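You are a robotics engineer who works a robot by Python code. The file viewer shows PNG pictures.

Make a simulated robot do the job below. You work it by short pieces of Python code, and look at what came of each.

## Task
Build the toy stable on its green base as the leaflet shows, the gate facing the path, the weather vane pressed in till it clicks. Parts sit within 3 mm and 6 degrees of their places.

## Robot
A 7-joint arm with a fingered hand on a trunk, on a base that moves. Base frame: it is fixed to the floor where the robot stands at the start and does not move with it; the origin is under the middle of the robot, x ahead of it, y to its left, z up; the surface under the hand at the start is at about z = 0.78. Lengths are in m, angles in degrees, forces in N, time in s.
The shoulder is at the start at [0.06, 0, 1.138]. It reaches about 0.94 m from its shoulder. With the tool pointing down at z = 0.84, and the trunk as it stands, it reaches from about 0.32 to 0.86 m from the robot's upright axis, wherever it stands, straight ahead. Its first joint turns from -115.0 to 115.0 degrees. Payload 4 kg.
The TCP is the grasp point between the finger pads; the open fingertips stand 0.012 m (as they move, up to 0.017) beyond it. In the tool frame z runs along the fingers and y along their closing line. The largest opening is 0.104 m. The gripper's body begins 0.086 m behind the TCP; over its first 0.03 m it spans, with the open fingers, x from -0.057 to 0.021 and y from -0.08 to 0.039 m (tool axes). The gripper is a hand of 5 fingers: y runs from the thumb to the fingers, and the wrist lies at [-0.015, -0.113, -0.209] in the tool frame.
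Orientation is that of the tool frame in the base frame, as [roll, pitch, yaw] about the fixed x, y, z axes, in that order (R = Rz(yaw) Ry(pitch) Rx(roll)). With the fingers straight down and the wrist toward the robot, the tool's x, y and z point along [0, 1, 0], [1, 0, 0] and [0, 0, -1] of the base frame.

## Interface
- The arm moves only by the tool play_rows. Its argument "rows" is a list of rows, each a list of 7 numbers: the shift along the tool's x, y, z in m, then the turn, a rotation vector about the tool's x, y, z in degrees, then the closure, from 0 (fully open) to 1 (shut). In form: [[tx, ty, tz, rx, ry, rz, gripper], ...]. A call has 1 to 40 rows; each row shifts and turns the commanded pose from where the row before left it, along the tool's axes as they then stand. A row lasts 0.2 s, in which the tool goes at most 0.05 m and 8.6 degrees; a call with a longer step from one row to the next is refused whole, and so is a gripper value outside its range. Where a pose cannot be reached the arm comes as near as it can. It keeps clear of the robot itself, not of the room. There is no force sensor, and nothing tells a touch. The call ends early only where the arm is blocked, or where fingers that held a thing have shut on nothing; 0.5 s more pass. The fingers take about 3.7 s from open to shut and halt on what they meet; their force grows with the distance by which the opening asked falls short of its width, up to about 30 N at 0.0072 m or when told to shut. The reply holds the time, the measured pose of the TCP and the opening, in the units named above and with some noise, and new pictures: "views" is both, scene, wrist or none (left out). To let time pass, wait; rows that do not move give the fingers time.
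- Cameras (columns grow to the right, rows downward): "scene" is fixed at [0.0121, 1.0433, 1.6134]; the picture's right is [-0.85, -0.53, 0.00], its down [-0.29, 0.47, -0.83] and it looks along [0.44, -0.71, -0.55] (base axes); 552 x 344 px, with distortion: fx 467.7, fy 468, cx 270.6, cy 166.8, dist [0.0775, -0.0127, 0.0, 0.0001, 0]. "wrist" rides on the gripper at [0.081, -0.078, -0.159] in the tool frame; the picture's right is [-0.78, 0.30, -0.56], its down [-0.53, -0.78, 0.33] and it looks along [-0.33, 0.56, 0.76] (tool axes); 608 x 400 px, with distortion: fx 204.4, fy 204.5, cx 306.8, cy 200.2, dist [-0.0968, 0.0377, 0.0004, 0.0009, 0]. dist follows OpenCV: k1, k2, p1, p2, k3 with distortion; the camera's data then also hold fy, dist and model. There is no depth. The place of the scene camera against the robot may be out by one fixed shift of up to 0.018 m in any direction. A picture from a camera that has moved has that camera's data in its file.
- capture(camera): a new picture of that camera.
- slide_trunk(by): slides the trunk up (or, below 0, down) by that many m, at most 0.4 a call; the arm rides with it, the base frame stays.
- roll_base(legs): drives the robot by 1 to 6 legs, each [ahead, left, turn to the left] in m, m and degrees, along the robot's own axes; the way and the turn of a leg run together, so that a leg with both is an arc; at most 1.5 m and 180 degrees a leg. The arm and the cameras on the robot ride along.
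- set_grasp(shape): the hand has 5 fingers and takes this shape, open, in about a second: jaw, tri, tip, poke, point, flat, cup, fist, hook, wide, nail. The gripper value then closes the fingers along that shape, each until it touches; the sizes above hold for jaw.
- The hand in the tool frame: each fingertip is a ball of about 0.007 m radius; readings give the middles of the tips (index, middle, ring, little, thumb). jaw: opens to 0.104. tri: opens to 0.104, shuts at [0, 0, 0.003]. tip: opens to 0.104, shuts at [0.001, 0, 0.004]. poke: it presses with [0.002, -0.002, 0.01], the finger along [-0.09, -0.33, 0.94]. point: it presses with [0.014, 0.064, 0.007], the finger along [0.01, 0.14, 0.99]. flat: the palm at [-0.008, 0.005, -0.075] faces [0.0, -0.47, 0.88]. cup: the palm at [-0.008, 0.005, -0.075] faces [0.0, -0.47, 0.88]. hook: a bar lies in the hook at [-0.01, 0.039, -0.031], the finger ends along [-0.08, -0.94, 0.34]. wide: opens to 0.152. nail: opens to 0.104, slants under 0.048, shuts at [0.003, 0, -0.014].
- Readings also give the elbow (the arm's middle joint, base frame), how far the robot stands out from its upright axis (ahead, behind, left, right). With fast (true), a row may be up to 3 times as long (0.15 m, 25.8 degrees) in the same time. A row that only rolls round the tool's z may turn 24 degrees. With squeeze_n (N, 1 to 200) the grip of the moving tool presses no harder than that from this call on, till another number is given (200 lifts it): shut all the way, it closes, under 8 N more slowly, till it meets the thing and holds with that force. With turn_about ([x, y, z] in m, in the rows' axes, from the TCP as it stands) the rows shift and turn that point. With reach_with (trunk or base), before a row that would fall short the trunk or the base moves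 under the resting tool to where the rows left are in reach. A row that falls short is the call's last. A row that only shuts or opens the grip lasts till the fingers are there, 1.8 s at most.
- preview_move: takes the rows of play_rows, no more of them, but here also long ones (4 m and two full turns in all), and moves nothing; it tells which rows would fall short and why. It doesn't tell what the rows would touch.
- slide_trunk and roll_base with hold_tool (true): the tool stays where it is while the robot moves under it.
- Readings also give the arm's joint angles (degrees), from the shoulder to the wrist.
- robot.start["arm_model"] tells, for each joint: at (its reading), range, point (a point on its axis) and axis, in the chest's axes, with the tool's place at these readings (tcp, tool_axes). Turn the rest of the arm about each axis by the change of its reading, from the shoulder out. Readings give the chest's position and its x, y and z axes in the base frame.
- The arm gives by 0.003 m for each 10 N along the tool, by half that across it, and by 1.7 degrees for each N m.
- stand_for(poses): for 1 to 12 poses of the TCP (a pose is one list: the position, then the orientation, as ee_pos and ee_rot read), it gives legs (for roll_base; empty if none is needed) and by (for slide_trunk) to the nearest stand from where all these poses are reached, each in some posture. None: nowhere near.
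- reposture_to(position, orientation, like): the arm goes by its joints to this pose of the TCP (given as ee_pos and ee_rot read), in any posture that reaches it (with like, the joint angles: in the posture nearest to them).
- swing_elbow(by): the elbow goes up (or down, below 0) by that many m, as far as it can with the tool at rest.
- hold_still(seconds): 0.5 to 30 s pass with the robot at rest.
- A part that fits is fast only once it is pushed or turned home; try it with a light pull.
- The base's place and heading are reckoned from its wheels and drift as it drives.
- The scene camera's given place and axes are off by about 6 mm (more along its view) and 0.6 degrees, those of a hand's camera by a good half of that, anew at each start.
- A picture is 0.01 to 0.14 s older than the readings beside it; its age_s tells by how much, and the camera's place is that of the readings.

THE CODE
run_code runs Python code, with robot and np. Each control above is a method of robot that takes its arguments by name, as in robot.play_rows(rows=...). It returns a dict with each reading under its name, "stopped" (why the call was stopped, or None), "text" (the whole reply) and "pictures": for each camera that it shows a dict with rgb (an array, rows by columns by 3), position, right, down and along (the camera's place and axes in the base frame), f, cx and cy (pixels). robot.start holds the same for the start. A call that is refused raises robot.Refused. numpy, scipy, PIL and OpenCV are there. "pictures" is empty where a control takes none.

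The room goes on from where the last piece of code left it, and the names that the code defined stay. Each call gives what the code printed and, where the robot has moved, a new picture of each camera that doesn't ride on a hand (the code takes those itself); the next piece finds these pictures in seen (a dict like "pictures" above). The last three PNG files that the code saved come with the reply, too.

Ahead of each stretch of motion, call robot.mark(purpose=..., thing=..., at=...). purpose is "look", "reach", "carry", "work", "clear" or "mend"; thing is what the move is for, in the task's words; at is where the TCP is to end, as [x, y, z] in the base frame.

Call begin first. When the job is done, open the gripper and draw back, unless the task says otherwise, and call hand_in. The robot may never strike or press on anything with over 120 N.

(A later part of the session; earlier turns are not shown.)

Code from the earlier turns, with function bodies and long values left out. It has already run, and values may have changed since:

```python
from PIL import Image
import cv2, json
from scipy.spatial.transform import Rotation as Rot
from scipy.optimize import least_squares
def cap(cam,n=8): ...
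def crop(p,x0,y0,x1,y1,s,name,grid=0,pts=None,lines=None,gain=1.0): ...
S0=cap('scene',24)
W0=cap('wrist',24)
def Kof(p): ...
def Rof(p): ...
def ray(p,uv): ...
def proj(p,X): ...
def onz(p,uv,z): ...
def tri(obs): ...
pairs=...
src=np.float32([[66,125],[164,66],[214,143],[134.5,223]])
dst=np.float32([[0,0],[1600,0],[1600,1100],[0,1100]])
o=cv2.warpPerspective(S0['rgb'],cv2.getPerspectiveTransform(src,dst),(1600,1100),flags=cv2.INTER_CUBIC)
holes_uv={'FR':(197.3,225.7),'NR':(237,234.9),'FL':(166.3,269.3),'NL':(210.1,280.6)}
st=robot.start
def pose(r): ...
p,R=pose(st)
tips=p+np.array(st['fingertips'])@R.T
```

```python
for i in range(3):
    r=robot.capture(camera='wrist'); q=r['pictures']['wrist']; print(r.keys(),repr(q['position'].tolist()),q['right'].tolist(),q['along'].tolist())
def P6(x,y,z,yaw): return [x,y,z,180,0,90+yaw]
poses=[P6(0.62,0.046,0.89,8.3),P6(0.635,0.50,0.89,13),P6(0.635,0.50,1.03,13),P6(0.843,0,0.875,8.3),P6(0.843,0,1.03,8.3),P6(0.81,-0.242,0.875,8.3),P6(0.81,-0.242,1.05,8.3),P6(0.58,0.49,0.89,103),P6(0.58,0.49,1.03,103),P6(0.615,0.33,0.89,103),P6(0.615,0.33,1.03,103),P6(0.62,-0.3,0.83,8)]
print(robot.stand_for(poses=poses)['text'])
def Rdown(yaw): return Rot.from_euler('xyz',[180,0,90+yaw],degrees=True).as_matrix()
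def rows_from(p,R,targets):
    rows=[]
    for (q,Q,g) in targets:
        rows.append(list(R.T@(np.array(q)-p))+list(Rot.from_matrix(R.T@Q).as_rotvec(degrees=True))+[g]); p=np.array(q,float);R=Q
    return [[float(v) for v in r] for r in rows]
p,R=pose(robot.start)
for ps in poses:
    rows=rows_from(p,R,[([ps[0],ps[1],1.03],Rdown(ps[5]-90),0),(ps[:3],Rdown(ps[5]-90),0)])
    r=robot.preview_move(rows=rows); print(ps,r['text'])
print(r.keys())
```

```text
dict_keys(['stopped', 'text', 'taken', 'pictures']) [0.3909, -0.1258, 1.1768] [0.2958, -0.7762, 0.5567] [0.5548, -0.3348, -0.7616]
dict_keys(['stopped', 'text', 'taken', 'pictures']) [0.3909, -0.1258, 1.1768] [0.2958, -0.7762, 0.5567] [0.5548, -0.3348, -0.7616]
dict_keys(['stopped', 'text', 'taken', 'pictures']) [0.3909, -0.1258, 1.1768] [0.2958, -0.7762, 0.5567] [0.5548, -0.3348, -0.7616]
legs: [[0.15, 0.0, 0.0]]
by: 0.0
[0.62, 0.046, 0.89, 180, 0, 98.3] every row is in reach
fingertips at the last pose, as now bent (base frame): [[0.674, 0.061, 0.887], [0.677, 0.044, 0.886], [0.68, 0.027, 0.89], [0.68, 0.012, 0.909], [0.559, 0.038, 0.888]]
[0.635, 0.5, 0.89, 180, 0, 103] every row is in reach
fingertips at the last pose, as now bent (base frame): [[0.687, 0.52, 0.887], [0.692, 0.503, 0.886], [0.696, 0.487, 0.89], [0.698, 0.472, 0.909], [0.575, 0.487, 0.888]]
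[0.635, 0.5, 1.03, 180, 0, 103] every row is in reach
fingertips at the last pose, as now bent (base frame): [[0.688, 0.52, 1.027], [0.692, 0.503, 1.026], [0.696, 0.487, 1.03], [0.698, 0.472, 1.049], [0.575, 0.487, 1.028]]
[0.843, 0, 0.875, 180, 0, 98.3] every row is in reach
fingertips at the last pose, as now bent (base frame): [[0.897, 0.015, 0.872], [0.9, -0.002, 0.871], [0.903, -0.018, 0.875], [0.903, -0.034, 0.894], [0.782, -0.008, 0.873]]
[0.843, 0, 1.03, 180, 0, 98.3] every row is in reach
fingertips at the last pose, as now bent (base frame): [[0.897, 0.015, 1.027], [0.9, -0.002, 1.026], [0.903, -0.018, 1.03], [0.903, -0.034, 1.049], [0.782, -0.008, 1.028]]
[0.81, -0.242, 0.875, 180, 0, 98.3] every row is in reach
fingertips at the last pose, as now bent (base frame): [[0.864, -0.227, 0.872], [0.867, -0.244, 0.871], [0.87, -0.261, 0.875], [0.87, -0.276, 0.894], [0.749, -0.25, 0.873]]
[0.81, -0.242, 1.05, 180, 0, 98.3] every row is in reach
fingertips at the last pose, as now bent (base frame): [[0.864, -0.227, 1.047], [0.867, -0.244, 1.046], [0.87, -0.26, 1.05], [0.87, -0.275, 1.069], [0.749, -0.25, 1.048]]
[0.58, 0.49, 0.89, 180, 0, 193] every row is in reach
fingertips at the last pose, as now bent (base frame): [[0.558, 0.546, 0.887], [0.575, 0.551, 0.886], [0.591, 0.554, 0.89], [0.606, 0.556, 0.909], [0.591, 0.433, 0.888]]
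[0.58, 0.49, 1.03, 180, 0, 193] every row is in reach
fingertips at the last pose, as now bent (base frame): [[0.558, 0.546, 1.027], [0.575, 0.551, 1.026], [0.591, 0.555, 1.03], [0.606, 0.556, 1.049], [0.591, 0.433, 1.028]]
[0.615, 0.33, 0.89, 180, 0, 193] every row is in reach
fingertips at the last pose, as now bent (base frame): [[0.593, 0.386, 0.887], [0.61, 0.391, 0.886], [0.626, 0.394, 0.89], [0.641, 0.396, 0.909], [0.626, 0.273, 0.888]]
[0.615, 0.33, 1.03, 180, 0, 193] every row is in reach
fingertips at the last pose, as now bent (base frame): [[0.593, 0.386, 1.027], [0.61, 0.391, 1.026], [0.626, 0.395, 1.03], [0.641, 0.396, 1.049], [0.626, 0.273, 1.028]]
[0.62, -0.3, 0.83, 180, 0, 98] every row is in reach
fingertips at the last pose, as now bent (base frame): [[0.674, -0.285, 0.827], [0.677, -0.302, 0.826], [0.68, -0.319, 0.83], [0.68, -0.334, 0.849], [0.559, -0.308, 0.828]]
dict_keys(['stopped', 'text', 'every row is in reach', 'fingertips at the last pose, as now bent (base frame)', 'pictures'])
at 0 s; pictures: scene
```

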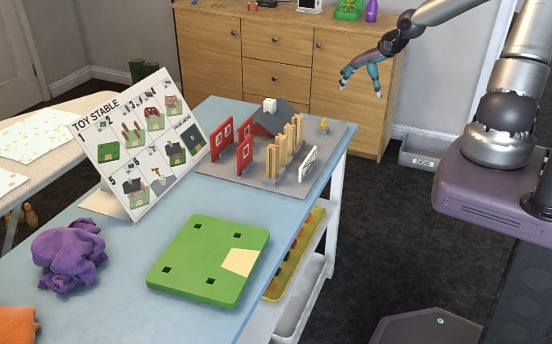

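```python
lib=r'''
from scipy.ndimage import map_coordinates
def Rz(a): return Rot.from_euler('z',a,degrees=True).as_matrix()
def Rv(v): return Rot.from_rotvec(np.array(v,float),degrees=True).as_matrix()
def cam(v,P):
    """calibrated camera of a view"""
    c=P['cal_'+v['cam']]; R=Rof(v); q=dict(v)
    pos=v['position']+R@c[:3]; R=R@Rv(c[3:6])
    e=P.get('e_'+v['name'])
    if e is not None: pos=pos+e[:3]; R=Rv(e[3:])@R
    q['position']=pos; q['right'],q['down'],q['along']=R.T; return q
def prism(poly,z0,z1,top=True,bot=True,vert=True):
    E=[];n=len(poly)
    for i in range(n):
        a=poly[i];b=poly[(i+1)%n]
        if top:E.append([(*a,z1),(*b,z1)])
        if bot:E.append([(*a,z0),(*b,z0)])
        if vert:E.append([(*a,z0),(*a,z1)])
    return E
def rect(a,b,cx=0,cy=0): return [(cx-a,cy-b),(cx+a,cy-b),(cx+a,cy+b),(cx-a,cy+b)]
def occl(C,X,boxes,eps=0.0004):
    vis=np.ones(len(X),bool)
    for (t,R,lo,hi) in boxes:
        o=R.T@(C-t); d=(X-t)@R-o
        d=np.where(np.abs(d)<1e-12,1e-12,d)
        t0=(np.array(lo)+eps-o)/d; t1=(np.array(hi)-eps-o)/d
        tn=np.minimum(t0,t1).max(1); tf=np.maximum(t0,t1).min(1)
        vis&=~((tn<tf)&(tn<1)&(tf>0))
    return vis
def world(o,P):
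    t,R,E,B=OBJ[o](P); return t+np.array(E,float)@R.T,[(t,R,lo,hi) for lo,hi in B]
def measure(v,P,objs,rng=2.5,thr=6,step=1.5,margin=1.5):
    c=cam(v,P); boxes=[]; out=[]
    for o in list(v['objs'])+list(v.get('occ',[])): boxes+=world(o,P)[1]
    im=v['rgb']; H,W=im.shape[:2]
    for o in objs:
        E=world(o,P)[0]; I=[];S=[];U=[];N=[]
        for i,(a,b) in enumerate(E):
            if min((a-c['position'])@c['along'],(b-c['position'])@c['along'])<0.03: continue
            ua,ub=proj(c,[a,b]); L=np.linalg.norm(ub-ua)
            if L<2*margin+0.3 or L>1500: continue
            n=int(min(60,max(1,(L-2*margin)/step+1))); s=np.linspace(margin/L,1-margin/L,n) if n>1 else np.array([.5])
            X=a+(b-a)*s[:,None]; u=proj(c,X); tg=proj(c,X+(b-a)*1e-3)-u; tg/=np.linalg.norm(tg,axis=1)[:,None]
            ok=occl(c['position'],X,boxes)&(u[:,0]>4)&(u[:,0]<W-5)&(u[:,1]>4)&(u[:,1]<H-5)
            if 'mask' in v: ok&=~v['mask'][np.clip(u[:,1].round().astype(int),0,H-1),np.clip(u[:,0].round().astype(int),0,W-1)]
            I+=[i]*int(ok.sum());S+=list(s[ok]);U+=list(u[ok]);N+=list(np.c_[-tg[:,1],tg[:,0]][ok])
        if not I: continue
        I,S,U,N=map(np.array,(I,S,U,N))
        if 'spl' not in v:
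            from scipy.ndimage import spline_filter
            v['spl']=[spline_filter(im[...,k],3) for k in range(3)]
        ts=np.arange(-rng-0.5,rng+0.501,0.125); Q=U[:,None]+N[:,None]*ts[None,:,None]
        pr=np.stack([map_coordinates(v['spl'][k],[Q[...,1],Q[...,0]],order=3,prefilter=False,mode='nearest') for k in range(3)],-1)
        g=np.linalg.norm(pr[:,8:]-pr[:,:-8],axis=2); tt=ts[4:-4]
        pk=(g[:,1:-1]>=g[:,:-2])&(g[:,1:-1]>g[:,2:]); sc=np.where(pk,g[:,1:-1]*np.exp(-0.5*(tt[1:-1]/(0.7*rng))**2),0)
        j=sc.argmax(1)+1; k=np.arange(len(j)); gm=g[k,j]; den=g[k,j-1]-2*gm+g[k,j+1]
        off=tt[j]+0.125*np.clip(0.5*(g[k,j-1]-g[k,j+1])/np.minimum(den,-1e-9),-1,1)
        ok=(sc.max(1)>0)&(gm>thr)
        if ok.any(): out.append(dict(v=v,o=o,I=I[ok],S=S[ok],U=(U+N*off[:,None])[ok],N=N[ok],w=np.minimum(1,gm[ok]/25)))
    return out
def resid(ms,P):
    cc={};ee={};r=[]
    for m in ms:
        n=m['v']['name']
        if n not in cc: cc[n]=cam(m['v'],P)
        if m['o'] not in ee: ee[m['o']]=world(m['o'],P)[0]
        E=ee[m['o']][m['I']]; X=E[:,0]+(E[:,1]-E[:,0])*m['S'][:,None]
        r.append(((proj(cc[n],X)-m['U'])*m['N']).sum(1))
    return r
def fit(views,free,P,rngs=(3,2,1.5),only=None,extra=None,sig=0.6,verbose=True):
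    """free: {name: sigma array (0 = fixed)}; priors about PRI.get(name, start value)"""
    P={k:np.array(x,float) for k,x in P.items()}; idx=[]
    for k,s in free.items():
        s=np.broadcast_to(np.array(s,float),P[k].shape)
        idx+=[(k,i,s[i],PRI.get(k,P[k])[i]) for i in range(len(s)) if s[i]>0]
    sg=np.array([i[2] for i in idx]); mu=np.array([i[3] for i in idx])
    def setx(x):
        Q={k:v.copy() for k,v in P.items()}
        for (k,i,s,m),xx in zip(idx,x): Q[k][i]=m+s*xx
        return Q
    x=(np.array([P[k][i] for k,i,_,_ in idx])-mu)/sg
    for rng in rngs:
        Q=setx(x); ms=[]
        for v in views: ms+=measure(v,Q,[o for o in v['objs'] if only is None or o in only],rng)
        w=np.concatenate([m['w'] for m in ms]); c=max(0.35,rng/4)
        def f(x):
            Q=setx(x); r=np.concatenate(resid(ms,Q)); r=np.sign(r)*c*np.sqrt(np.log1p((r/c)**2))
            return np.r_[r*w/sig,x,extra(Q) if extra else []]
        s=least_squares(f,x,max_nfev=10,xtol=1e-5,ftol=1e-5); x=s.x
    Q=setx(x); sd=np.sqrt(np.diag(np.linalg.inv(s.jac.T@s.jac)))*sg
    if verbose:
        for k in free:
            if not k.startswith('e_') or verbose>1: print(k,Q[k],'+-',np.array([d for (kk,_,_,_),d in zip(idx,sd) if kk==k]))
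        rr=resid(ms,Q); print(' '.join('%s/%s:%d,%.2f'%(m['v']['name'],m['o'],len(r),np.median(np.abs(r))) for m,r in zip(ms,rr)))
    return Q
def show(v,P,box=None,s=None,name='a.png',objs=None,gain=1.0,grid=10,pad=12):
    c=cam(v,P); boxes=[]; pts=[]
    for o in list(v['objs'])+list(v.get('occ',[])): boxes+=world(o,P)[1]
    for o in objs or v['objs']:
        for a,b in world(o,P)[0]:
            if min((a-c['position'])@c['along'],(b-c['position'])@c['along'])<0.03: continue
            ua,ub=proj(c,[a,b]); n=int(min(400,np.linalg.norm(ua-ub)))+2
            X=a+(b-a)*np.linspace(0,1,n)[:,None]; pts+=list(proj(c,X)[occl(c['position'],X,boxes)])
    pts=np.array(pts); H,W=v['rgb'].shape[:2]; pts=pts[(pts[:,0]>0)&(pts[:,0]<W)&(pts[:,1]>0)&(pts[:,1]<H)]
    if box is None: box=(max(0,int(pts[:,0].min()-pad)),max(0,int(pts[:,1].min()-pad)),min(W,int(pts[:,0].max()+pad)),min(H,int(pts[:,1].max()+pad)))
    if s is None: s=max(2,min(14,int(min(1300/(box[2]-box[0]),1000/(box[3]-box[1])))))
    o=crop(v,*box,s,None,grid,gain=gain)
    for u,w in pts:
        a=int(round((u-box[0]+.5)*s-.5));b=int(round((w-box[1]+.5)*s-.5))
        if 0<=a<o.shape[1] and 0<=b<o.shape[0]: cv2.circle(o,(a,b),1,(255,0,255),-1)
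    if name: Image.fromarray(o).save(name)
    return o
'''
exec(lib)
OBJ={};PRI={}
def post_geom(P,sx,sy,peg=False):
    a,g,d,L,pg,pl=P['postdim']   # half side, half groove, depth, length, half peg, peg length
    poly=[(-a,-a),(a,-a),(a,-g),(a-d,-g),(a-d,g),(a,g),(a,a),(g,a),(g,a-d),(-g,a-d),(-g,a),(-a,a)]
    poly=[(x*sx,y*sy) for x,y in poly]
    E=prism(poly,-L,0,bot=False,vert=False)
    for i,q in enumerate(poly):
        if i not in (3,4,8,9):
            E.append([(*q,-L),(*q,0)])
            if i not in (2,7): E.append([(*q,-L),(*poly[(i+1)%12],-L)])
    B=[]
    for x0,y0,x1,y1 in [(-a,-a,a-d,a-d),(-a,-a,a,-g),(-a,-a,-g,a),(g,g,a,a)]:
        xs=sorted([x0*sx,x1*sx]);ys=sorted([y0*sy,y1*sy]); B.append(((xs[0],ys[0],-L),(xs[1],ys[1],0)))
    if peg: E+=prism(rect(pg,pg),-L-pl,-L,top=False); B.append(((-pg,-pg,-L-pl),(pg,pg,-L+0.002)))
    return E,B
GS={1:(-1,1),2:(1,-1),3:(-1,-1),4:(1,1)}
def mk_post(i):
    def f(P):
        x,y,z,sp=P['row']; R=Rz(P['tray'][3]); return (np.array([x,y,z])+R@[0,-sp*(i-1),0],R,*post_geom(P,*GS[i]))
    return f
for i in range(1,5): OBJ['p%d'%i]=mk_post(i)
def slab(t,l,h,bot=False): return prism(rect(t/2,l/2),-h,0,bot=bot),[((-t/2,-l/2,-h),(t/2,l/2,0))]
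def mk_wall(k,dim):
    def f(P):
        x,y=P[k]; l,h=P[dim]; return (np.array([x,y,P['tray'][2]+h]),Rz(P['tray'][3]),*slab(P['th'][0],l,h))
    return f
OBJ['w1']=mk_wall('w1','sdim');OBJ['w2']=mk_wall('w2','sdim');OBJ['w3']=mk_wall('w3','bdim');OBJ['g']=mk_wall('g','gdim')
def f(P):
    x,y,z,yaw,a,b=P['tray']; return np.array([x,y,z]),Rz(yaw),[[(0,0,0),(a,0,0)],[(0,0,0),(0,-b,0)],[(0,-b,0),(a*0.5,-b,0)],[(a,0,0),(a,-0.06,0)]],[]
OBJ['tray']=f
def f(P):
    x,y,z,yaw=P['base']; hx,hy,hs,xf,xn,yy,rc=P['basedim']; E=[]
    for sx in(-1,1):
        for sy in(-1,1): E+=prism(rect(hs,hs,sx*hx,sy*hy),0,0,bot=False,vert=False)
    E+=[[(xf,-yy+rc,0),(xf,yy-rc,0)],[(xn,-yy+rc,0),(xn,yy-rc,0)],[(xn+rc,yy,0),(xf-rc,yy,0)],[(xn+rc,-yy,0),(xf-rc,-yy,0)]]
    px,p1,p2=P['path']; E+=[[(px,-p1,0),(px,p1,0)],[(px,p1,0),(xn,p2,0)],[(px,-p1,0),(xn,-p2,0)]]
    return np.array([x,y,z]),Rz(yaw),E,[((xn,-yy,-0.025),(xf,yy,0))]
OBJ['base']=f
c0=np.mean([onz(S0,v,0.805)[0] for v in holes_uv.values()],0)
print(c0,(onz(S0,[(230,221),(168,245),(190,292),(240,290.5),(231,247.3),(220.3,266),(260,250.5),(247,277.3)],0.805)-c0)@Rz(13.1))
t0=onz(S0,[(303,198.5),(194.5,170.3),(348.5,125.5)],0.788); print(t0,(t0-t0[0])@Rz(8.3))
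```

```text
[0.5974 0.4101 0.805 ] [[-0.0178 -0.1261  0.    ]
 [ 0.0927  0.0074  0.    ]
 [-0.0278  0.1255  0.    ]
 [-0.1315  0.0868  0.    ]
 [-0.0591 -0.0342  0.    ]
 [-0.0596  0.0323  0.    ]
 [-0.1311 -0.0464  0.    ]
 [-0.1323  0.0454  0.    ]]
[[ 0.5002  0.0746  0.788 ]
 [ 0.8613  0.1256  0.788 ]
 [ 0.5684 -0.4021  0.788 ]] [[ 0.      0.      0.    ]
 [ 0.3647 -0.0016  0.    ]
 [-0.0014 -0.4816  0.    ]]
at 0 s; pictures: none, as the robot has not moved
```

```python
P=dict(cal_scene=np.zeros(6),cal_wrist=np.zeros(6),tray=[0.4977,0.0748,0.788,8.3,0.365,0.482],row=[0.6204,0.0456,0.909,0.067],
 postdim=[0.014,0.0045,0.006,0.103,0.007,0.015],th=[0.007],w1=[0.725,0.041],w2=[0.7906,-0.059],w3=[0.8426,-0.001],g=[0.554,-0.054],sdim=[0.092,0.102],bdim=[0.142,0.102],gdim=[0.142,0.056],
 base=[*c0,13.1],basedim=[0.056,0.0813,0.0085,0.0927,-0.1315,0.126,0.02],path=[-0.059,0.033,0.046])
P={k:np.array(v,float) for k,v in P.items()}
PRI['cal_scene']=np.zeros(6);PRI['cal_wrist']=np.zeros(6)
S0.update(cam='scene',name='S0',objs=['p1','p2','p3','p4','w1','w2','w3','g','tray','base'])
W0.update(cam='wrist',name='W0',objs=['p1','p2','p3','p4','w1','w2','w3','g','tray'])
def polymask(polys,shape=(400,608)):
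    m=np.zeros(shape,np.uint8)
    for q in polys: cv2.fillPoly(m,[np.array(q,np.int32)],1)
    return m>0
W0['mask']=polymask([[(307,185),(360,156),(420,180),(608,240),(608,400),(400,400),(380,270),(280,315),(270,295),(325,225)]])
CS=[0.01,0.01,0.012,0.5,0.5,0.5];CW=[0.0025,0.0025,0.004,0.3,0.3,0.3]
# first from the hand-picked point pairs + fingertips
pp=dict(pairs); pp.update({'p1':((272,146),(155.5,76)),'p2':((281,135.7),(202,102.3)),'p3':((289.2,125.3),(242.3,125.2)),'p4':((296.8,116.3),(277,146))})
tipobs=[(S0,tips[0],(340.4,87.6),0.6),(S0,tips[4],(378.6,95.4),0.6),(W0,tips[0],(315.3,187.5),1),(W0,tips[1],(327,197),1),(W0,tips[4],(283,300.5),1.2)]
def tipres(Q): return np.concatenate([(proj(cam(v,Q),X)[0]-uv)/s for v,X,uv,s in tipobs])
def f(x):
    Q=dict(P);Q['cal_scene']=x[:6]*CS;Q['cal_wrist']=x[6:]*CW; a=cam(S0,Q);b=cam(W0,Q);r=[]
    for u,w in pp.values():
        X,_=tri([(a,u),(b,w)]); r+=list(proj(a,X)[0]-u)+list(proj(b,X)[0]-w)
    return np.r_[np.array(r)/0.4,x,tipres(Q)]
s=least_squares(f,np.zeros(12)); P['cal_scene']=s.x[:6]*CS;P['cal_wrist']=s.x[6:]*CW; print(P['cal_scene'],P['cal_wrist'],tipres(P))
T={k:tri([(cam(S0,P),u),(cam(W0,P),w)])[0] for k,(u,w) in pp.items()}; print(T)
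P['tray'][:3]=T['tray_nl'];P['row'][:3]=T['p1']
for k,n in [('w1','w1 top'),('w2','w2 top'),('w3','w3 top'),('g','gate')]: P[k]=(T[n+' l']+T[n+' r'])[:2]/2
P['base'][:3]=np.mean([onz(cam(S0,P),v,0.808)[0] for v in holes_uv.values()],0)
free=dict(cal_scene=CS,cal_wrist=CW,tray=[.01,.01,.01,3,.01,.01],row=.01,postdim=[.002,.002,.002,.005,0,0],th=.002,w1=.01,w2=.01,w3=.01,g=.01,sdim=.005,bdim=.005,gdim=.005,base=[.01,.01,.003,3],basedim=[.003]*6+[0],path=.003)
P=fit([S0,W0],free,P,extra=tipres,rngs=(2.5,2,1.5,1.5))
show(S0,P,(190,100,355,205),name='a.png');show(W0,P,(110,20,300,210),name='b.png');
```

```text
[-0.0007  0.0043  0.0092 -0.1513  0.1306 -0.2341] [-0.0007  0.0006  0.0009  0.0157 -0.1177  0.0836] [ 0.4604  0.026  -0.9278 -0.6816 -0.1789  0.839  -0.2034 -0.1422 -0.0874 -0.1676]
{'tray_nl': array([0.4961, 0.0771, 0.7826]), 'table_fr': array([ 1.1569, -0.346 ,  0.7785]), 'cup hole': array([ 0.809 , -0.2415,  0.8846]), 'w1 top l': array([0.7173, 0.0879, 0.8856]), 'w1 top r': array([ 0.7296, -0.0023,  0.8861]), 'w2 top l': array([ 0.7859, -0.0132,  0.8834]), 'w2 top r': array([ 0.7922, -0.1027,  0.8888]), 'w3 top l': array([0.8316, 0.0692, 0.8846]), 'w3 top r': array([ 0.8493, -0.0686,  0.8873]), 'gate l': array([0.5441, 0.0171, 0.8375]), 'gate r': array([ 0.5634, -0.1225,  0.8388]), 'vane tip': array([ 0.6242, -0.318 ,  0.8367]), 'p1': array([0.6194, 0.0475, 0.9034]), 'p2': array([ 0.6294, -0.0192,  0.9032]), 'p3': array([ 0.6396, -0.0867,  0.9044]), 'p4': array([ 0.6495, -0.1532,  0.9036])}
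cal_scene [-0.      0.0053  0.0088 -0.1065  0.0363 -0.192 ] +- [0.0051 0.0039 0.0066 0.1453 0.19   0.1478]
cal_wrist [-0.0005  0.0009 -0.0006  0.0612 -0.1509  0.1568] +- [0.0007 0.0009 0.0015 0.1519 0.1065 0.1652]
tray [0.4953 0.0809 0.7846 8.4948 0.3613 0.4832] +- [0.0013 0.0015 0.0021 0.2026 0.0019 0.0034]
row [0.6206 0.0489 0.9033 0.0683] +- [0.0015 0.0014 0.0016 0.0003]
postdim [0.0147 0.0048 0.0059 0.1006 0.007  0.015 ] +- [0.0001 0.0001 0.0003 0.0007]
th [0.0093] +- [0.0002]
w1 [0.7235 0.0438] +- [0.0019 0.0015]
w2 [ 0.7895 -0.0578] +- [0.0021 0.0014]
w3 [0.8419 0.0006] +- [0.0024 0.0017]
g [ 0.5541 -0.0526] +- [0.0012 0.0011]
sdim [0.0914 0.1014] +- [0.0005 0.0007]
bdim [0.1411 0.1013] +- [0.0008 0.0007]
gdim [0.142  0.0525] +- [0.0009 0.0011]
base [ 0.5882  0.4175  0.8071 13.2113] +- [0.0031 0.0044 0.0028 0.2364]
basedim [ 0.0551  0.0799  0.0083  0.0899 -0.1298  0.125   0.02  ] +- [0.0005 0.0006 0.0003 0.0007 0.0008 0.0007]
path [-0.0587  0.0329  0.0453] +- [0.0006 0.0008 0.0007]
S0/p1:133,0.10 S0/p2:50,0.21 S0/p3:82,0.33 S0/p4:66,0.22 S0/w1:73,0.15 S0/w2:56,0.11 S0/w3:84,0.11 S0/g:58,0.10 S0/tray:154,0.09 S0/base:276,0.10 W0/p1:203,0.16 W0/p2:162,0.44 W0/p3:128,0.27 W0/p4:138,0.33 W0/w1:143,0.20 W0/w2:97,0.12 W0/w3:117,0.15 W0/g:141,0.20 W0/tray:98,0.14
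at 0 s; pictures: a.png, b.png
```

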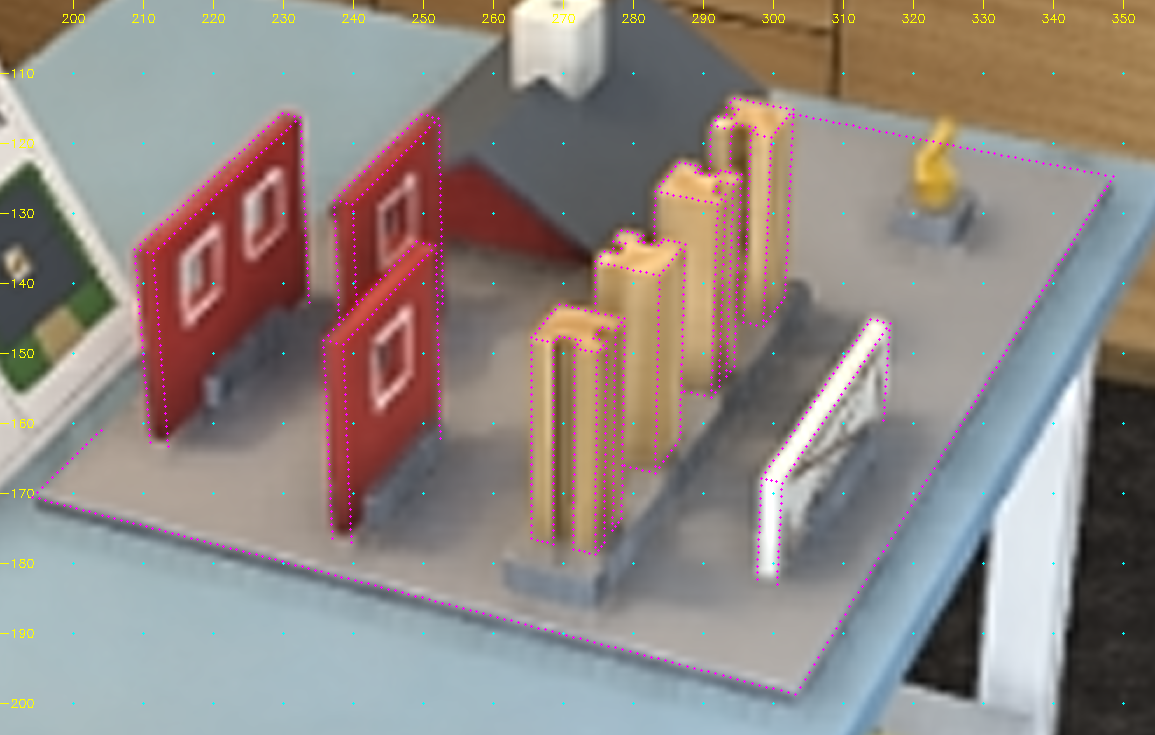

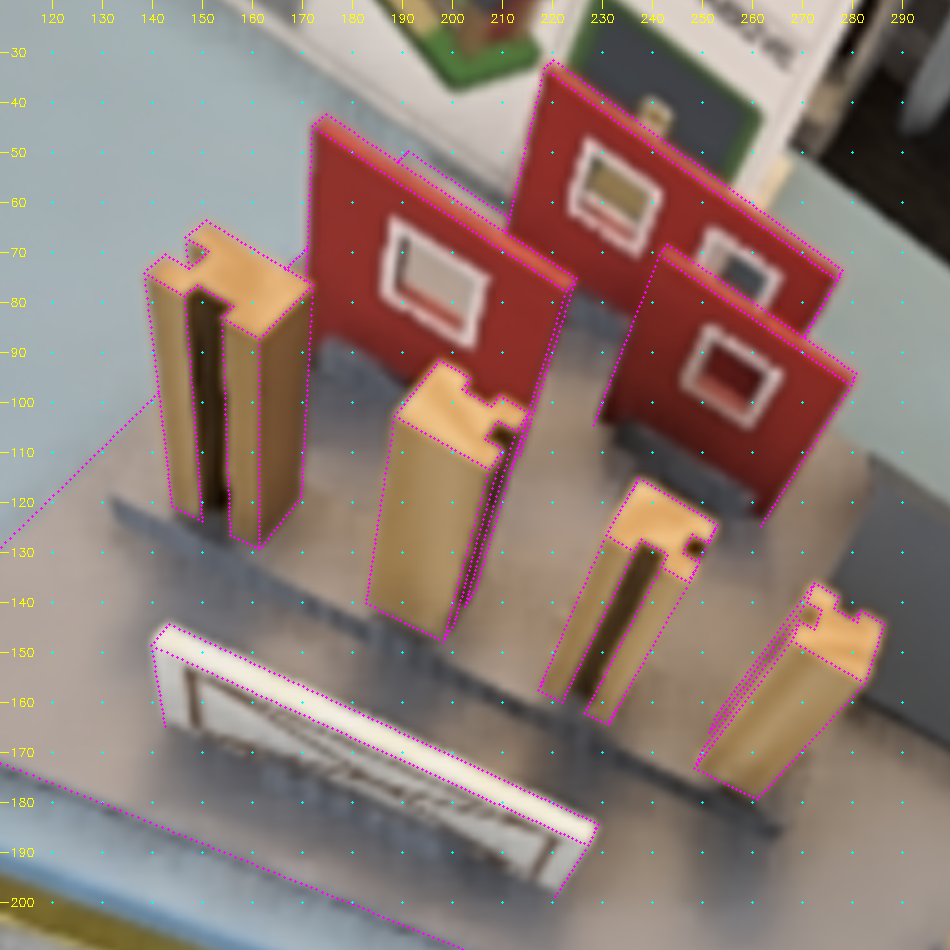

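```python
# commanded pose from previews
rng_=np.random.default_rng(0); A=[];Bq=[]
ft=np.array(robot.start['fingertips'])
for i in range(24):
    d=np.array([rng_.uniform(-0.1,0.5),rng_.uniform(0,0.25),rng_.uniform(-0.1,0.15)])
    r=robot.preview_move(rows=[[*map(float,d),0,0,0,0]])
    F=r.get('fingertips at the last pose, as now bent (base frame)')
    if F is not None: A+=list(ft+d);Bq+=list(F)
A=np.array(A);Bq=np.array(Bq); CR=Rot.align_vectors(Bq-Bq.mean(0),A-A.mean(0))[0].as_matrix(); CP=Bq.mean(0)-CR@A.mean(0)
print(CP,Rot.from_matrix(CR).as_euler('xyz',degrees=True)); CG=0.0
from scipy.spatial.transform import Slerp
def plan(wps,R1=None,g=None,v=0.2,rad=0.04,acc=0.45,rot_span=(0,1),g_span=(0,1),vend=None,v0=None):
    """rows along rounded way points (commanded positions), easing in and out"""
    pts=[CP.copy()]+[np.array(w,float) for w in wps]; path=[pts[0]]
    for i in range(1,len(pts)-1):
        a,b,c=pts[i-1],pts[i],pts[i+1]; la=np.linalg.norm(a-b);lc=np.linalg.norm(c-b)
        rr=rad[i-1] if np.ndim(rad) else rad
        ra=min(rr,la*(1 if i==1 else .5));rc=min(rr*1.5,lc*(1 if i==len(pts)-2 else .5)) if i==1 else min(rr,lc*(1 if i==len(pts)-2 else .5))
        s=b+(a-b)/la*ra;e=b+(c-b)/lc*rc
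        for t in np.linspace(0,1,15): path.append((1-t)**2*s+2*t*(1-t)*b+t*t*e)
    path.append(pts[-1]); path=np.array(path); S=np.r_[0,np.cumsum(np.linalg.norm(np.diff(path,axis=0),axis=1))]; L=S[-1]
    R1=CR if R1 is None else R1; g=CG if g is None else g
    rv=Rot.from_matrix(CR.T@R1).as_rotvec(degrees=True)
    vv=min(v,np.sqrt(max(L,1e-6)*acc)); ta=vv/acc; Tt=max(L,1e-6)/vv+ta
    n=max(1,int(np.ceil(Tt/0.2)))
    sm=lambda u,sp:(lambda w:w*w*(3-2*w))(np.clip((u-sp[0])/(sp[1]-sp[0]),0,1))
    while True:
        tg=[]
        for k in range(1,n+1):
            t=Tt*k/n
            s=0.5*acc*t*t if t<ta else (max(L,1e-6)-0.5*acc*(Tt-t)**2 if t>Tt-ta else vv*(t-ta/2)); u=s/max(L,1e-6)
            tg.append((np.array([np.interp(u*L,S,path[:,j]) for j in range(3)]),CR@Rv(rv*sm(u,rot_span)),float(CG+(g-CG)*np.clip((k/n-g_span[0])/(g_span[1]-g_span[0]),0,1))))
        rows=rows_from(CP,CR,tg); a=np.array(rows)
        if np.linalg.norm(a[:,3:6],axis=1).max()<8.5 and np.linalg.norm(a[:,:3],axis=1).max()<0.0495: break
        n+=1
    return rows,tg
LOG=[]
def play(rows,**kw):
    global CP,CR,CG,LAST
    r=robot.play_rows(rows=rows,**kw)
    for w in rows: CP=CP+CR@np.array(w[:3]); CR=CR@Rv(w[3:6]); CG=w[6]
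    LAST=r; p,R=pose(r); LOG.append((CP.copy(),CR.copy(),r))
    print('t',r['time'],'n',len(rows),'stopped',r['stopped'],'pos',p,'err mm',(p-CP)*1000,'rot err',Rot.from_matrix(R@CR.T).as_rotvec(degrees=True).round(2),'w',r['width'])
    if r['stopped']: print(r['text'])
    return r
def go(wps,R1=None,g=None,sq=None,**kw):
    rows,_=plan(wps,R1,g,**kw); return play(rows,**({} if sq is None else dict(squeeze_n=sq)))
tgt=P['row'][:3]+[0,0,0.032]
robot.mark(purpose='reach',thing='first post',at=[float(x) for x in P['row'][:3]-[0,0,0.015]])
r=robot.set_grasp(shape='tri'); print(r['text'])
r=go([tgt+[0,0,0.05],tgt],Rdown(8.5),0.42,rad=0.045); print(r['text'])
W1=cap('wrist',12);S1=cap('scene',4)
crop(W1,0,0,608,400,2.5,'a.png');crop(W1,220,150,400,320,6,'b.png',10);crop(S1,230,80,330,190,10,'c.png',10);
```

```text
[ 0.4668 -0.2058  1.0177] [-179.9048    0.0432   90.0011]
time: 0.9
ee_pos: [0.4691, -0.2067, 1.0168]
ee_rot: [-179.8, -0.1, 90.0]
width: 0.1023
shape: tri
fingertips: [[0.0083, 0.0581, 0.0026], [-0.0084, 0.0587, 0.0032], [-0.025, -0.0082, -0.0507], [-0.0361, -0.01, -0.0549], [-0.0008, -0.0581, 0.0022]]
joint angles: [88.2, 32.1, 63.3, 115.9, -24.5, 17.5, -15.7]
elbow: [0.0666, -0.1867, 1.4353]
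trunk travel left (down, up): [-0.718, 0.272]
robot x, y, heading: [-0.0006, -0.0004, -0.2]
stands out: [0.544, 0.276, 0.276, 0.277]
chest position: [0.0061, -0.0069, 1.1378]
chest axes: [[1.0, 0.0, -0.006], [0.0, 1.0, 0.0057], [0.006, -0.0057, 1.0]]
t 4.7 n 11 stopped None pos [0.6214 0.0488 0.9351] err mm [ 0.8006 -0.1203 -0.1652] rot err [-0.03  0.2   0.2 ] w 0.06
time: 4.7
ee_pos: [0.6214, 0.0488, 0.9351]
ee_rot: [-179.8, 0.0, 98.7]
width: 0.06
shape: tri
fingertips: [[0.0079, 0.0363, 0.0041], [-0.0076, 0.0372, 0.0046], [-0.0245, -0.0072, -0.0546], [-0.0368, -0.0076, -0.0614], [-0.0009, -0.0386, 0.0029]]
joint angles: [5.3, 38.6, 10.6, 101.3, -31.4, 4.0, 22.8]
elbow: [0.2758, -0.0212, 1.4116]
joints allow a turn about the tool's z of: [180.0, -180.0]
trunk travel left (down, up): [-0.718, 0.272]
robot x, y, heading: [-0.0006, -0.0004, -0.2]
stands out: [0.692, 0.276, 0.276, 0.277]
chest position: [0.0082, -0.0054, 1.1369]
chest axes: [[1.0, 0.0, -0.0069], [0.0, 1.0, 0.0047], [0.0069, -0.0047, 1.0]]
at 5 s; pictures: scene, a.png, b.png, c.png
```

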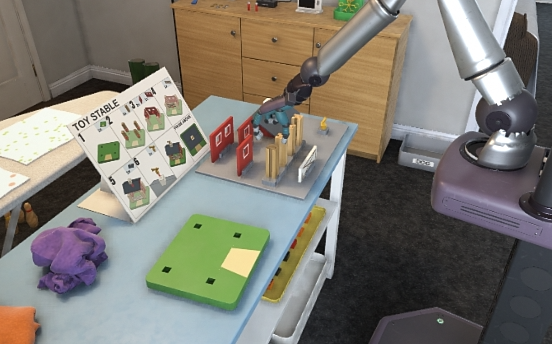

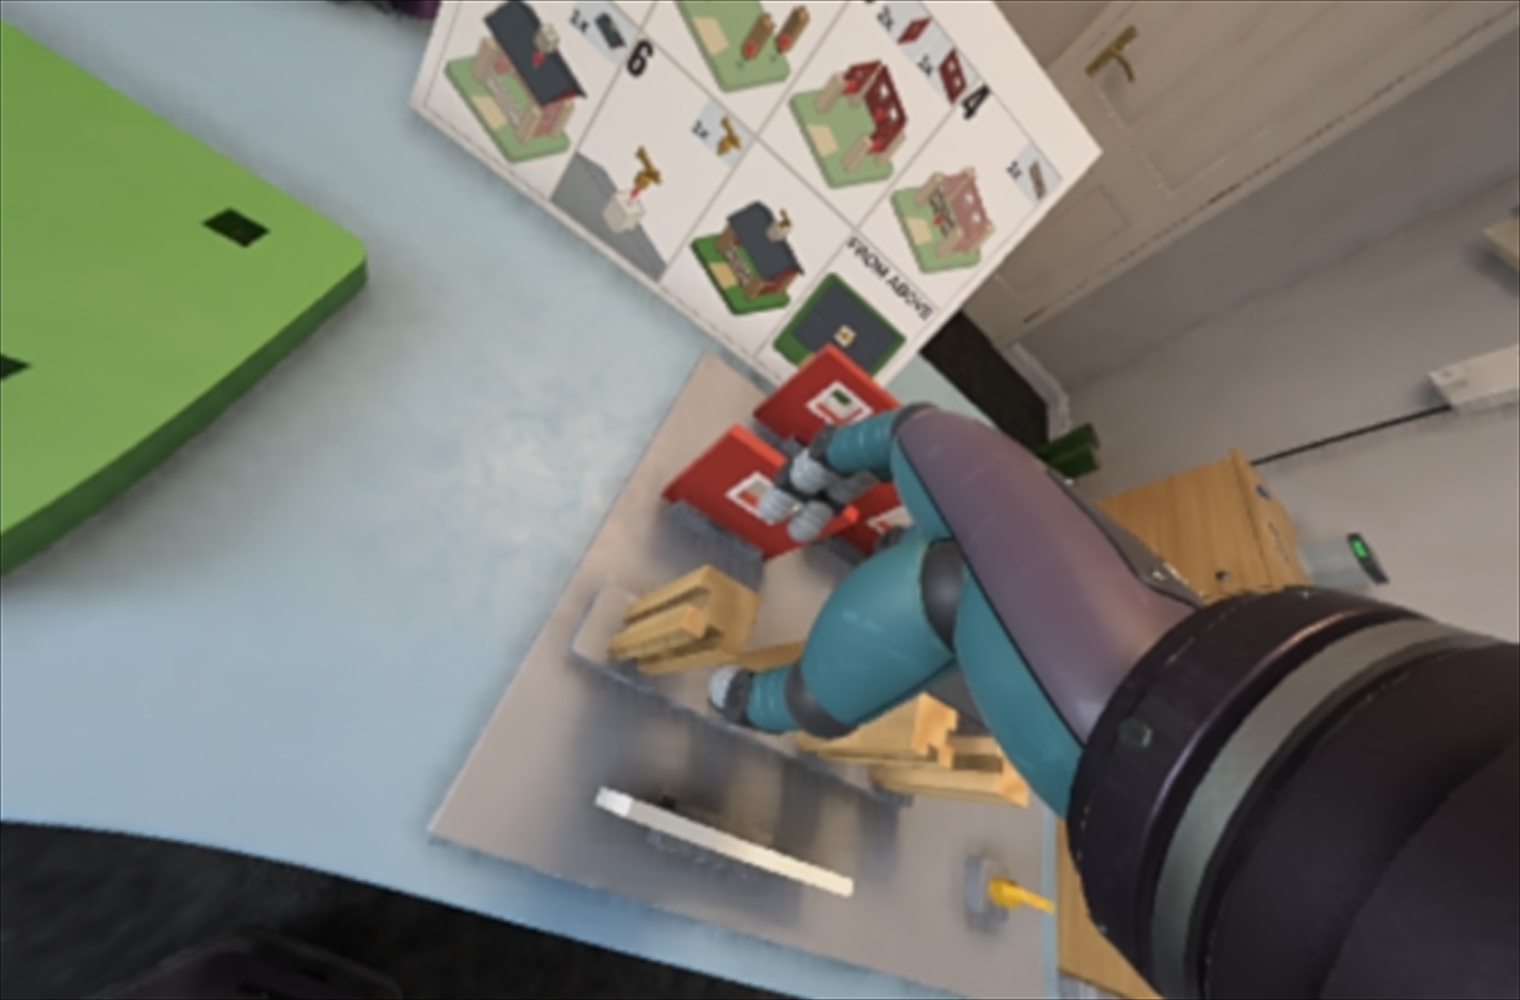

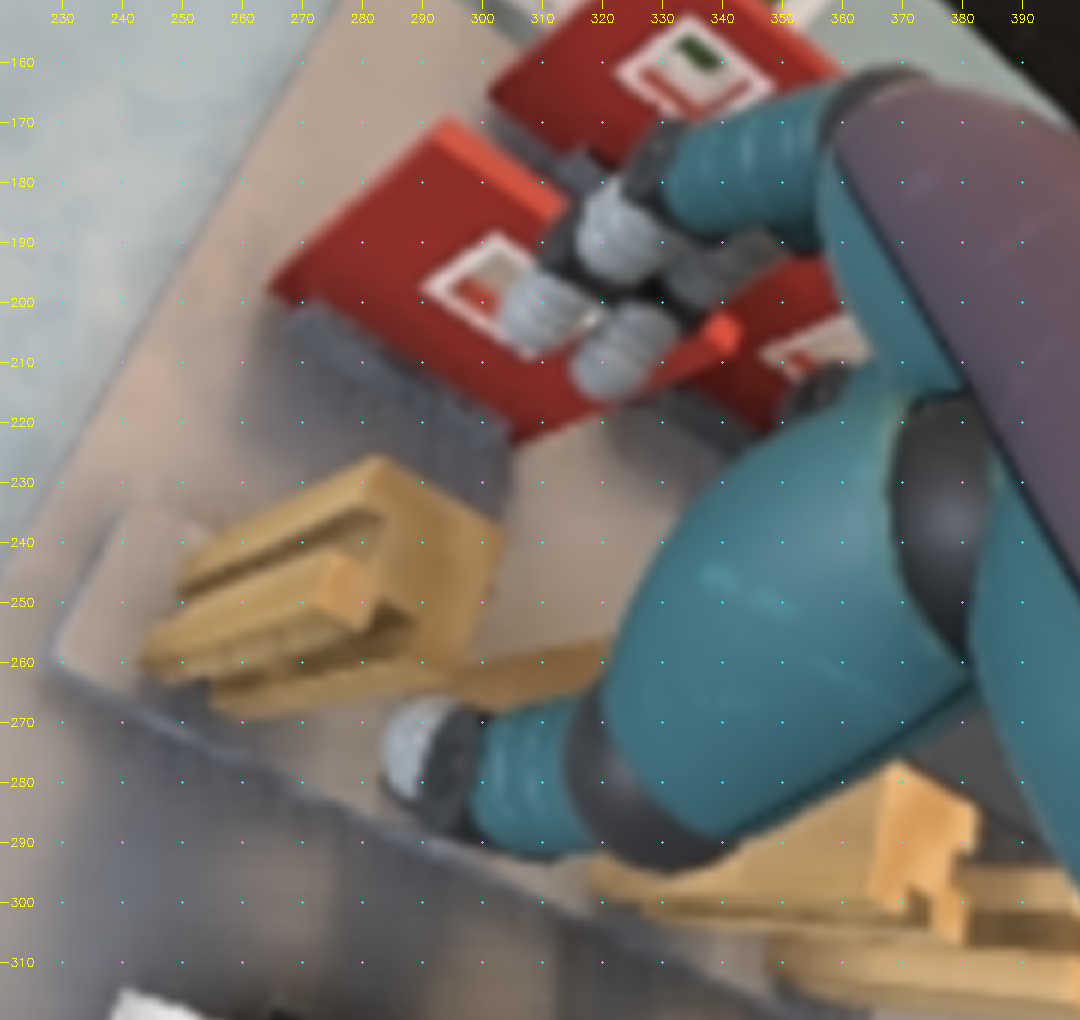

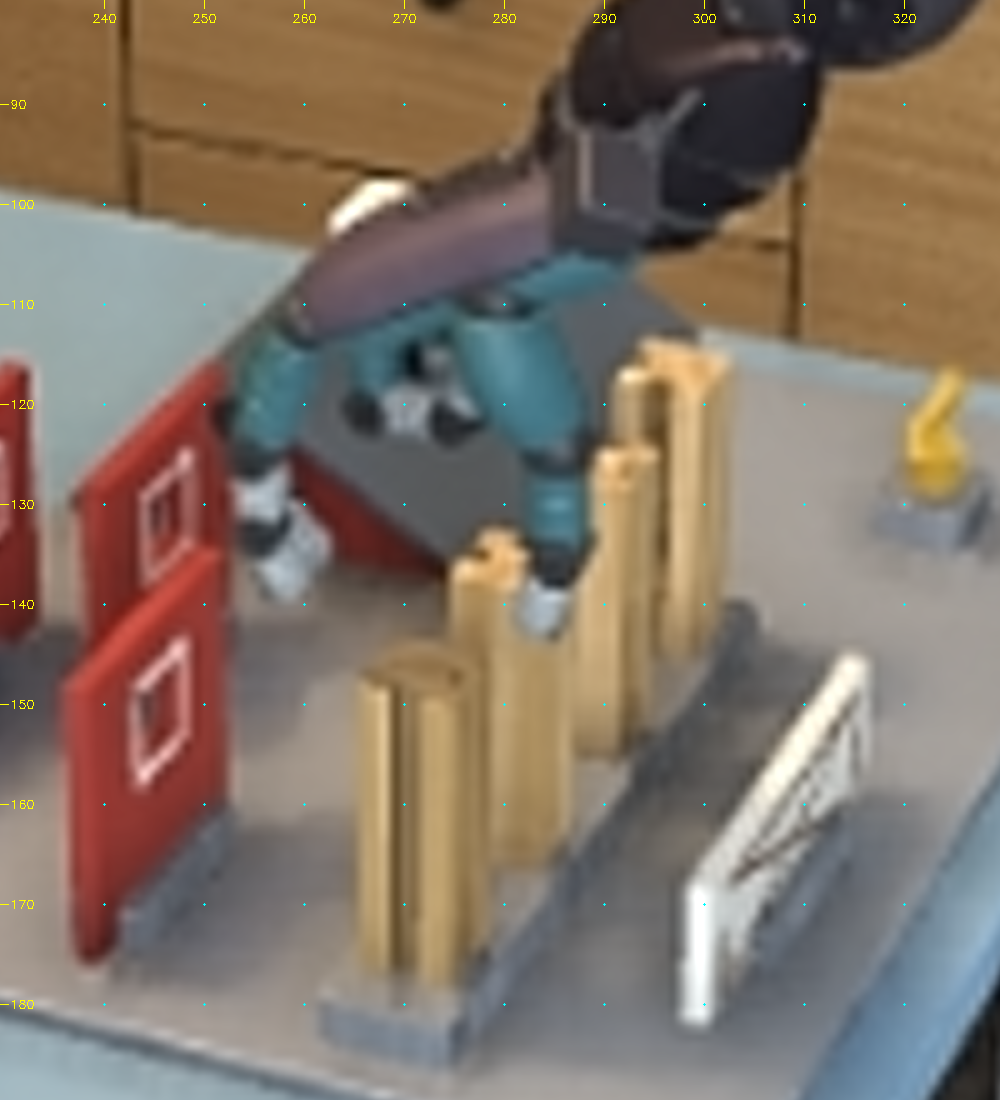

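```python
MR0=Rof(dict(right=[-0.78,0.30,-0.56],down=[-0.53,-0.78,0.33],along=[-0.33,0.56,0.76]))
W0['r']=robot.start;W1['r']=LAST
for v in (W0,W1):
    p,R=pose(v['r']); print(R.T@(v['position']-p),Rot.from_matrix(MR0.T@R.T@Rof(v)).as_rotvec(degrees=True))
def tipsw(r):
    p,R=pose(r); return p+np.array(r['fingertips'])@R.T
def handmask(v):
    u=proj(cam(v,P),tipsw(v['r'])); m=np.zeros((400,608),np.uint8)
    cv2.fillPoly(m,[np.array([(312,182),(328,166),(365,157),(420,180),(480,230),(608,235),(608,400),(415,400),(420,330),(380,275),(335,298),(312,285),(318,252),(335,224),(350,210),(325,205)],np.int32)],1)
    I=lambda a:tuple(int(round(x)) for x in a)
    cv2.line(m,I(u[0]),(323,188),1,21);cv2.line(m,I(u[1]),(338,196),1,20);cv2.line(m,I(u[4]),(325,279),1,25);cv2.line(m,I(u[4]*0.6+np.array([325,279])*.4),(325,279),1,32)
    return m>0
W1.update(cam='wrist',name='W1',objs=['p1','p3','p4','w1','w3','g','tray','base'],occ=['p2']);W1['mask']=handmask(W1)
S1.update(cam='scene',name='S1',objs=[])
t1=tipsw(LAST)
tipobs+=[(S1,t1[0],(257.6,137.2),0.6),(S1,t1[4],(283.8,140.5),0.6),(W1,t1[0],(308.8,202),0.8),(W1,t1[1],(320.6,210.2),0.8),(W1,t1[4],(291.6,275),1)]
free['base']=[.01,.01,.01,3]
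P['e_W0']=np.zeros(6);P['e_W1']=np.zeros(6);PRI['e_W0']=np.zeros(6);PRI['e_W1']=np.zeros(6)
ES=[.0003]*3+[.06]*3
free['e_W0']=ES;free['e_W1']=ES
P=fit([S0,W0,W1],free,P,extra=tipres,rngs=(4,3,2,1.5,1.5),verbose=2); print(tipres(P))
show(W1,P,(0,40,430,380),name='a.png');show(W1,P,(230,210,320,285),name='b.png');
crop(W1,160,0,445,170,5,'c.png');
```

```text
[ 0.0809 -0.079  -0.1594] [-0.0174  0.1218  0.0111]
[ 0.0813 -0.0776 -0.1583] [0.0194 0.1491 0.1507]
cal_scene [ 0.0024  0.0054  0.0146 -0.0673  0.014  -0.1996] +- [0.0032 0.0027 0.0027 0.1094 0.1318 0.0866]
cal_wrist [-0.001   0.0025 -0.0014  0.1933 -0.1601  0.1784] +- [0.0005 0.0005 0.0011 0.0855 0.0756 0.0823]
tray [0.4934 0.0806 0.7869 8.5042 0.3595 0.5027] +- [0.0007 0.0007 0.0012 0.0983 0.0009 0.0021]
row [0.6186 0.0488 0.9044 0.068 ] +- [0.0007 0.0006 0.001  0.0001]
postdim [0.0148 0.0046 0.0062 0.1    0.007  0.015 ] +- [0.0001 0.0001 0.0002 0.0005]
th [0.0088] +- [0.0001]
w1 [0.7208 0.0437] +- [0.0009 0.0007]
w2 [ 0.7865 -0.0574] +- [0.001  0.0008]
w3 [0.8386 0.0008] +- [0.0011 0.0008]
g [ 0.5529 -0.0523] +- [0.0007 0.0007]
sdim [0.0909 0.1007] +- [0.0003 0.0004]
bdim [0.1407 0.1006] +- [0.0005 0.0005]
gdim [0.142  0.0508] +- [0.0005 0.0005]
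base [ 0.5873  0.414   0.8071 13.2087] +- [0.0011 0.0011 0.0014 0.1514]
basedim [ 0.0548  0.0797  0.0081  0.0894 -0.1294  0.1247  0.02  ] +- [0.0003 0.0005 0.0002 0.0004 0.0005 0.0004]
path [-0.0585  0.0328  0.0451] +- [0.0005 0.0008 0.0007]
e_W0 [0.0003 0.     0.     0.0069 0.0205 0.0099] +- [0.0003 0.0003 0.0003 0.0526 0.0489 0.049 ]
e_W1 [-0.0003 -0.0001 -0.      0.0081 -0.0246 -0.0089] +- [0.0003 0.0003 0.0003 0.0525 0.0494 0.0493]
S0/p1:135,0.17 S0/p2:50,0.22 S0/p3:82,0.35 S0/p4:66,0.24 S0/w1:73,0.12 S0/w2:56,0.10 S0/w3:85,0.09 S0/g:58,0.16 S0/tray:154,0.11 S0/base:274,0.10 W0/p1:203,0.17 W0/p2:162,0.44 W0/p3:128,0.24 W0/p4:137,0.34 W0/w1:143,0.12 W0/w2:97,0.13 W0/w3:117,0.19 W0/g:139,0.29 W0/tray:96,0.17 W1/p1:225,0.26 W1/p3:151,0.21 W1/p4:139,0.22 W1/w1:77,0.22 W1/w3:88,0.32 W1/g:162,0.13 W1/tray:119,0.50 W1/base:48,0.12
[ 0.726   0.0261 -0.416  -0.7301  0.157   0.0545  0.038  -0.9819  0.6587 -2.2048  1.5272 -0.4266  0.253  -0.2789 -0.6069  1.1673 -1.3254 -0.1907
  0.4031  1.2795]
at 5 s; pictures: a.png, b.png, c.png
```

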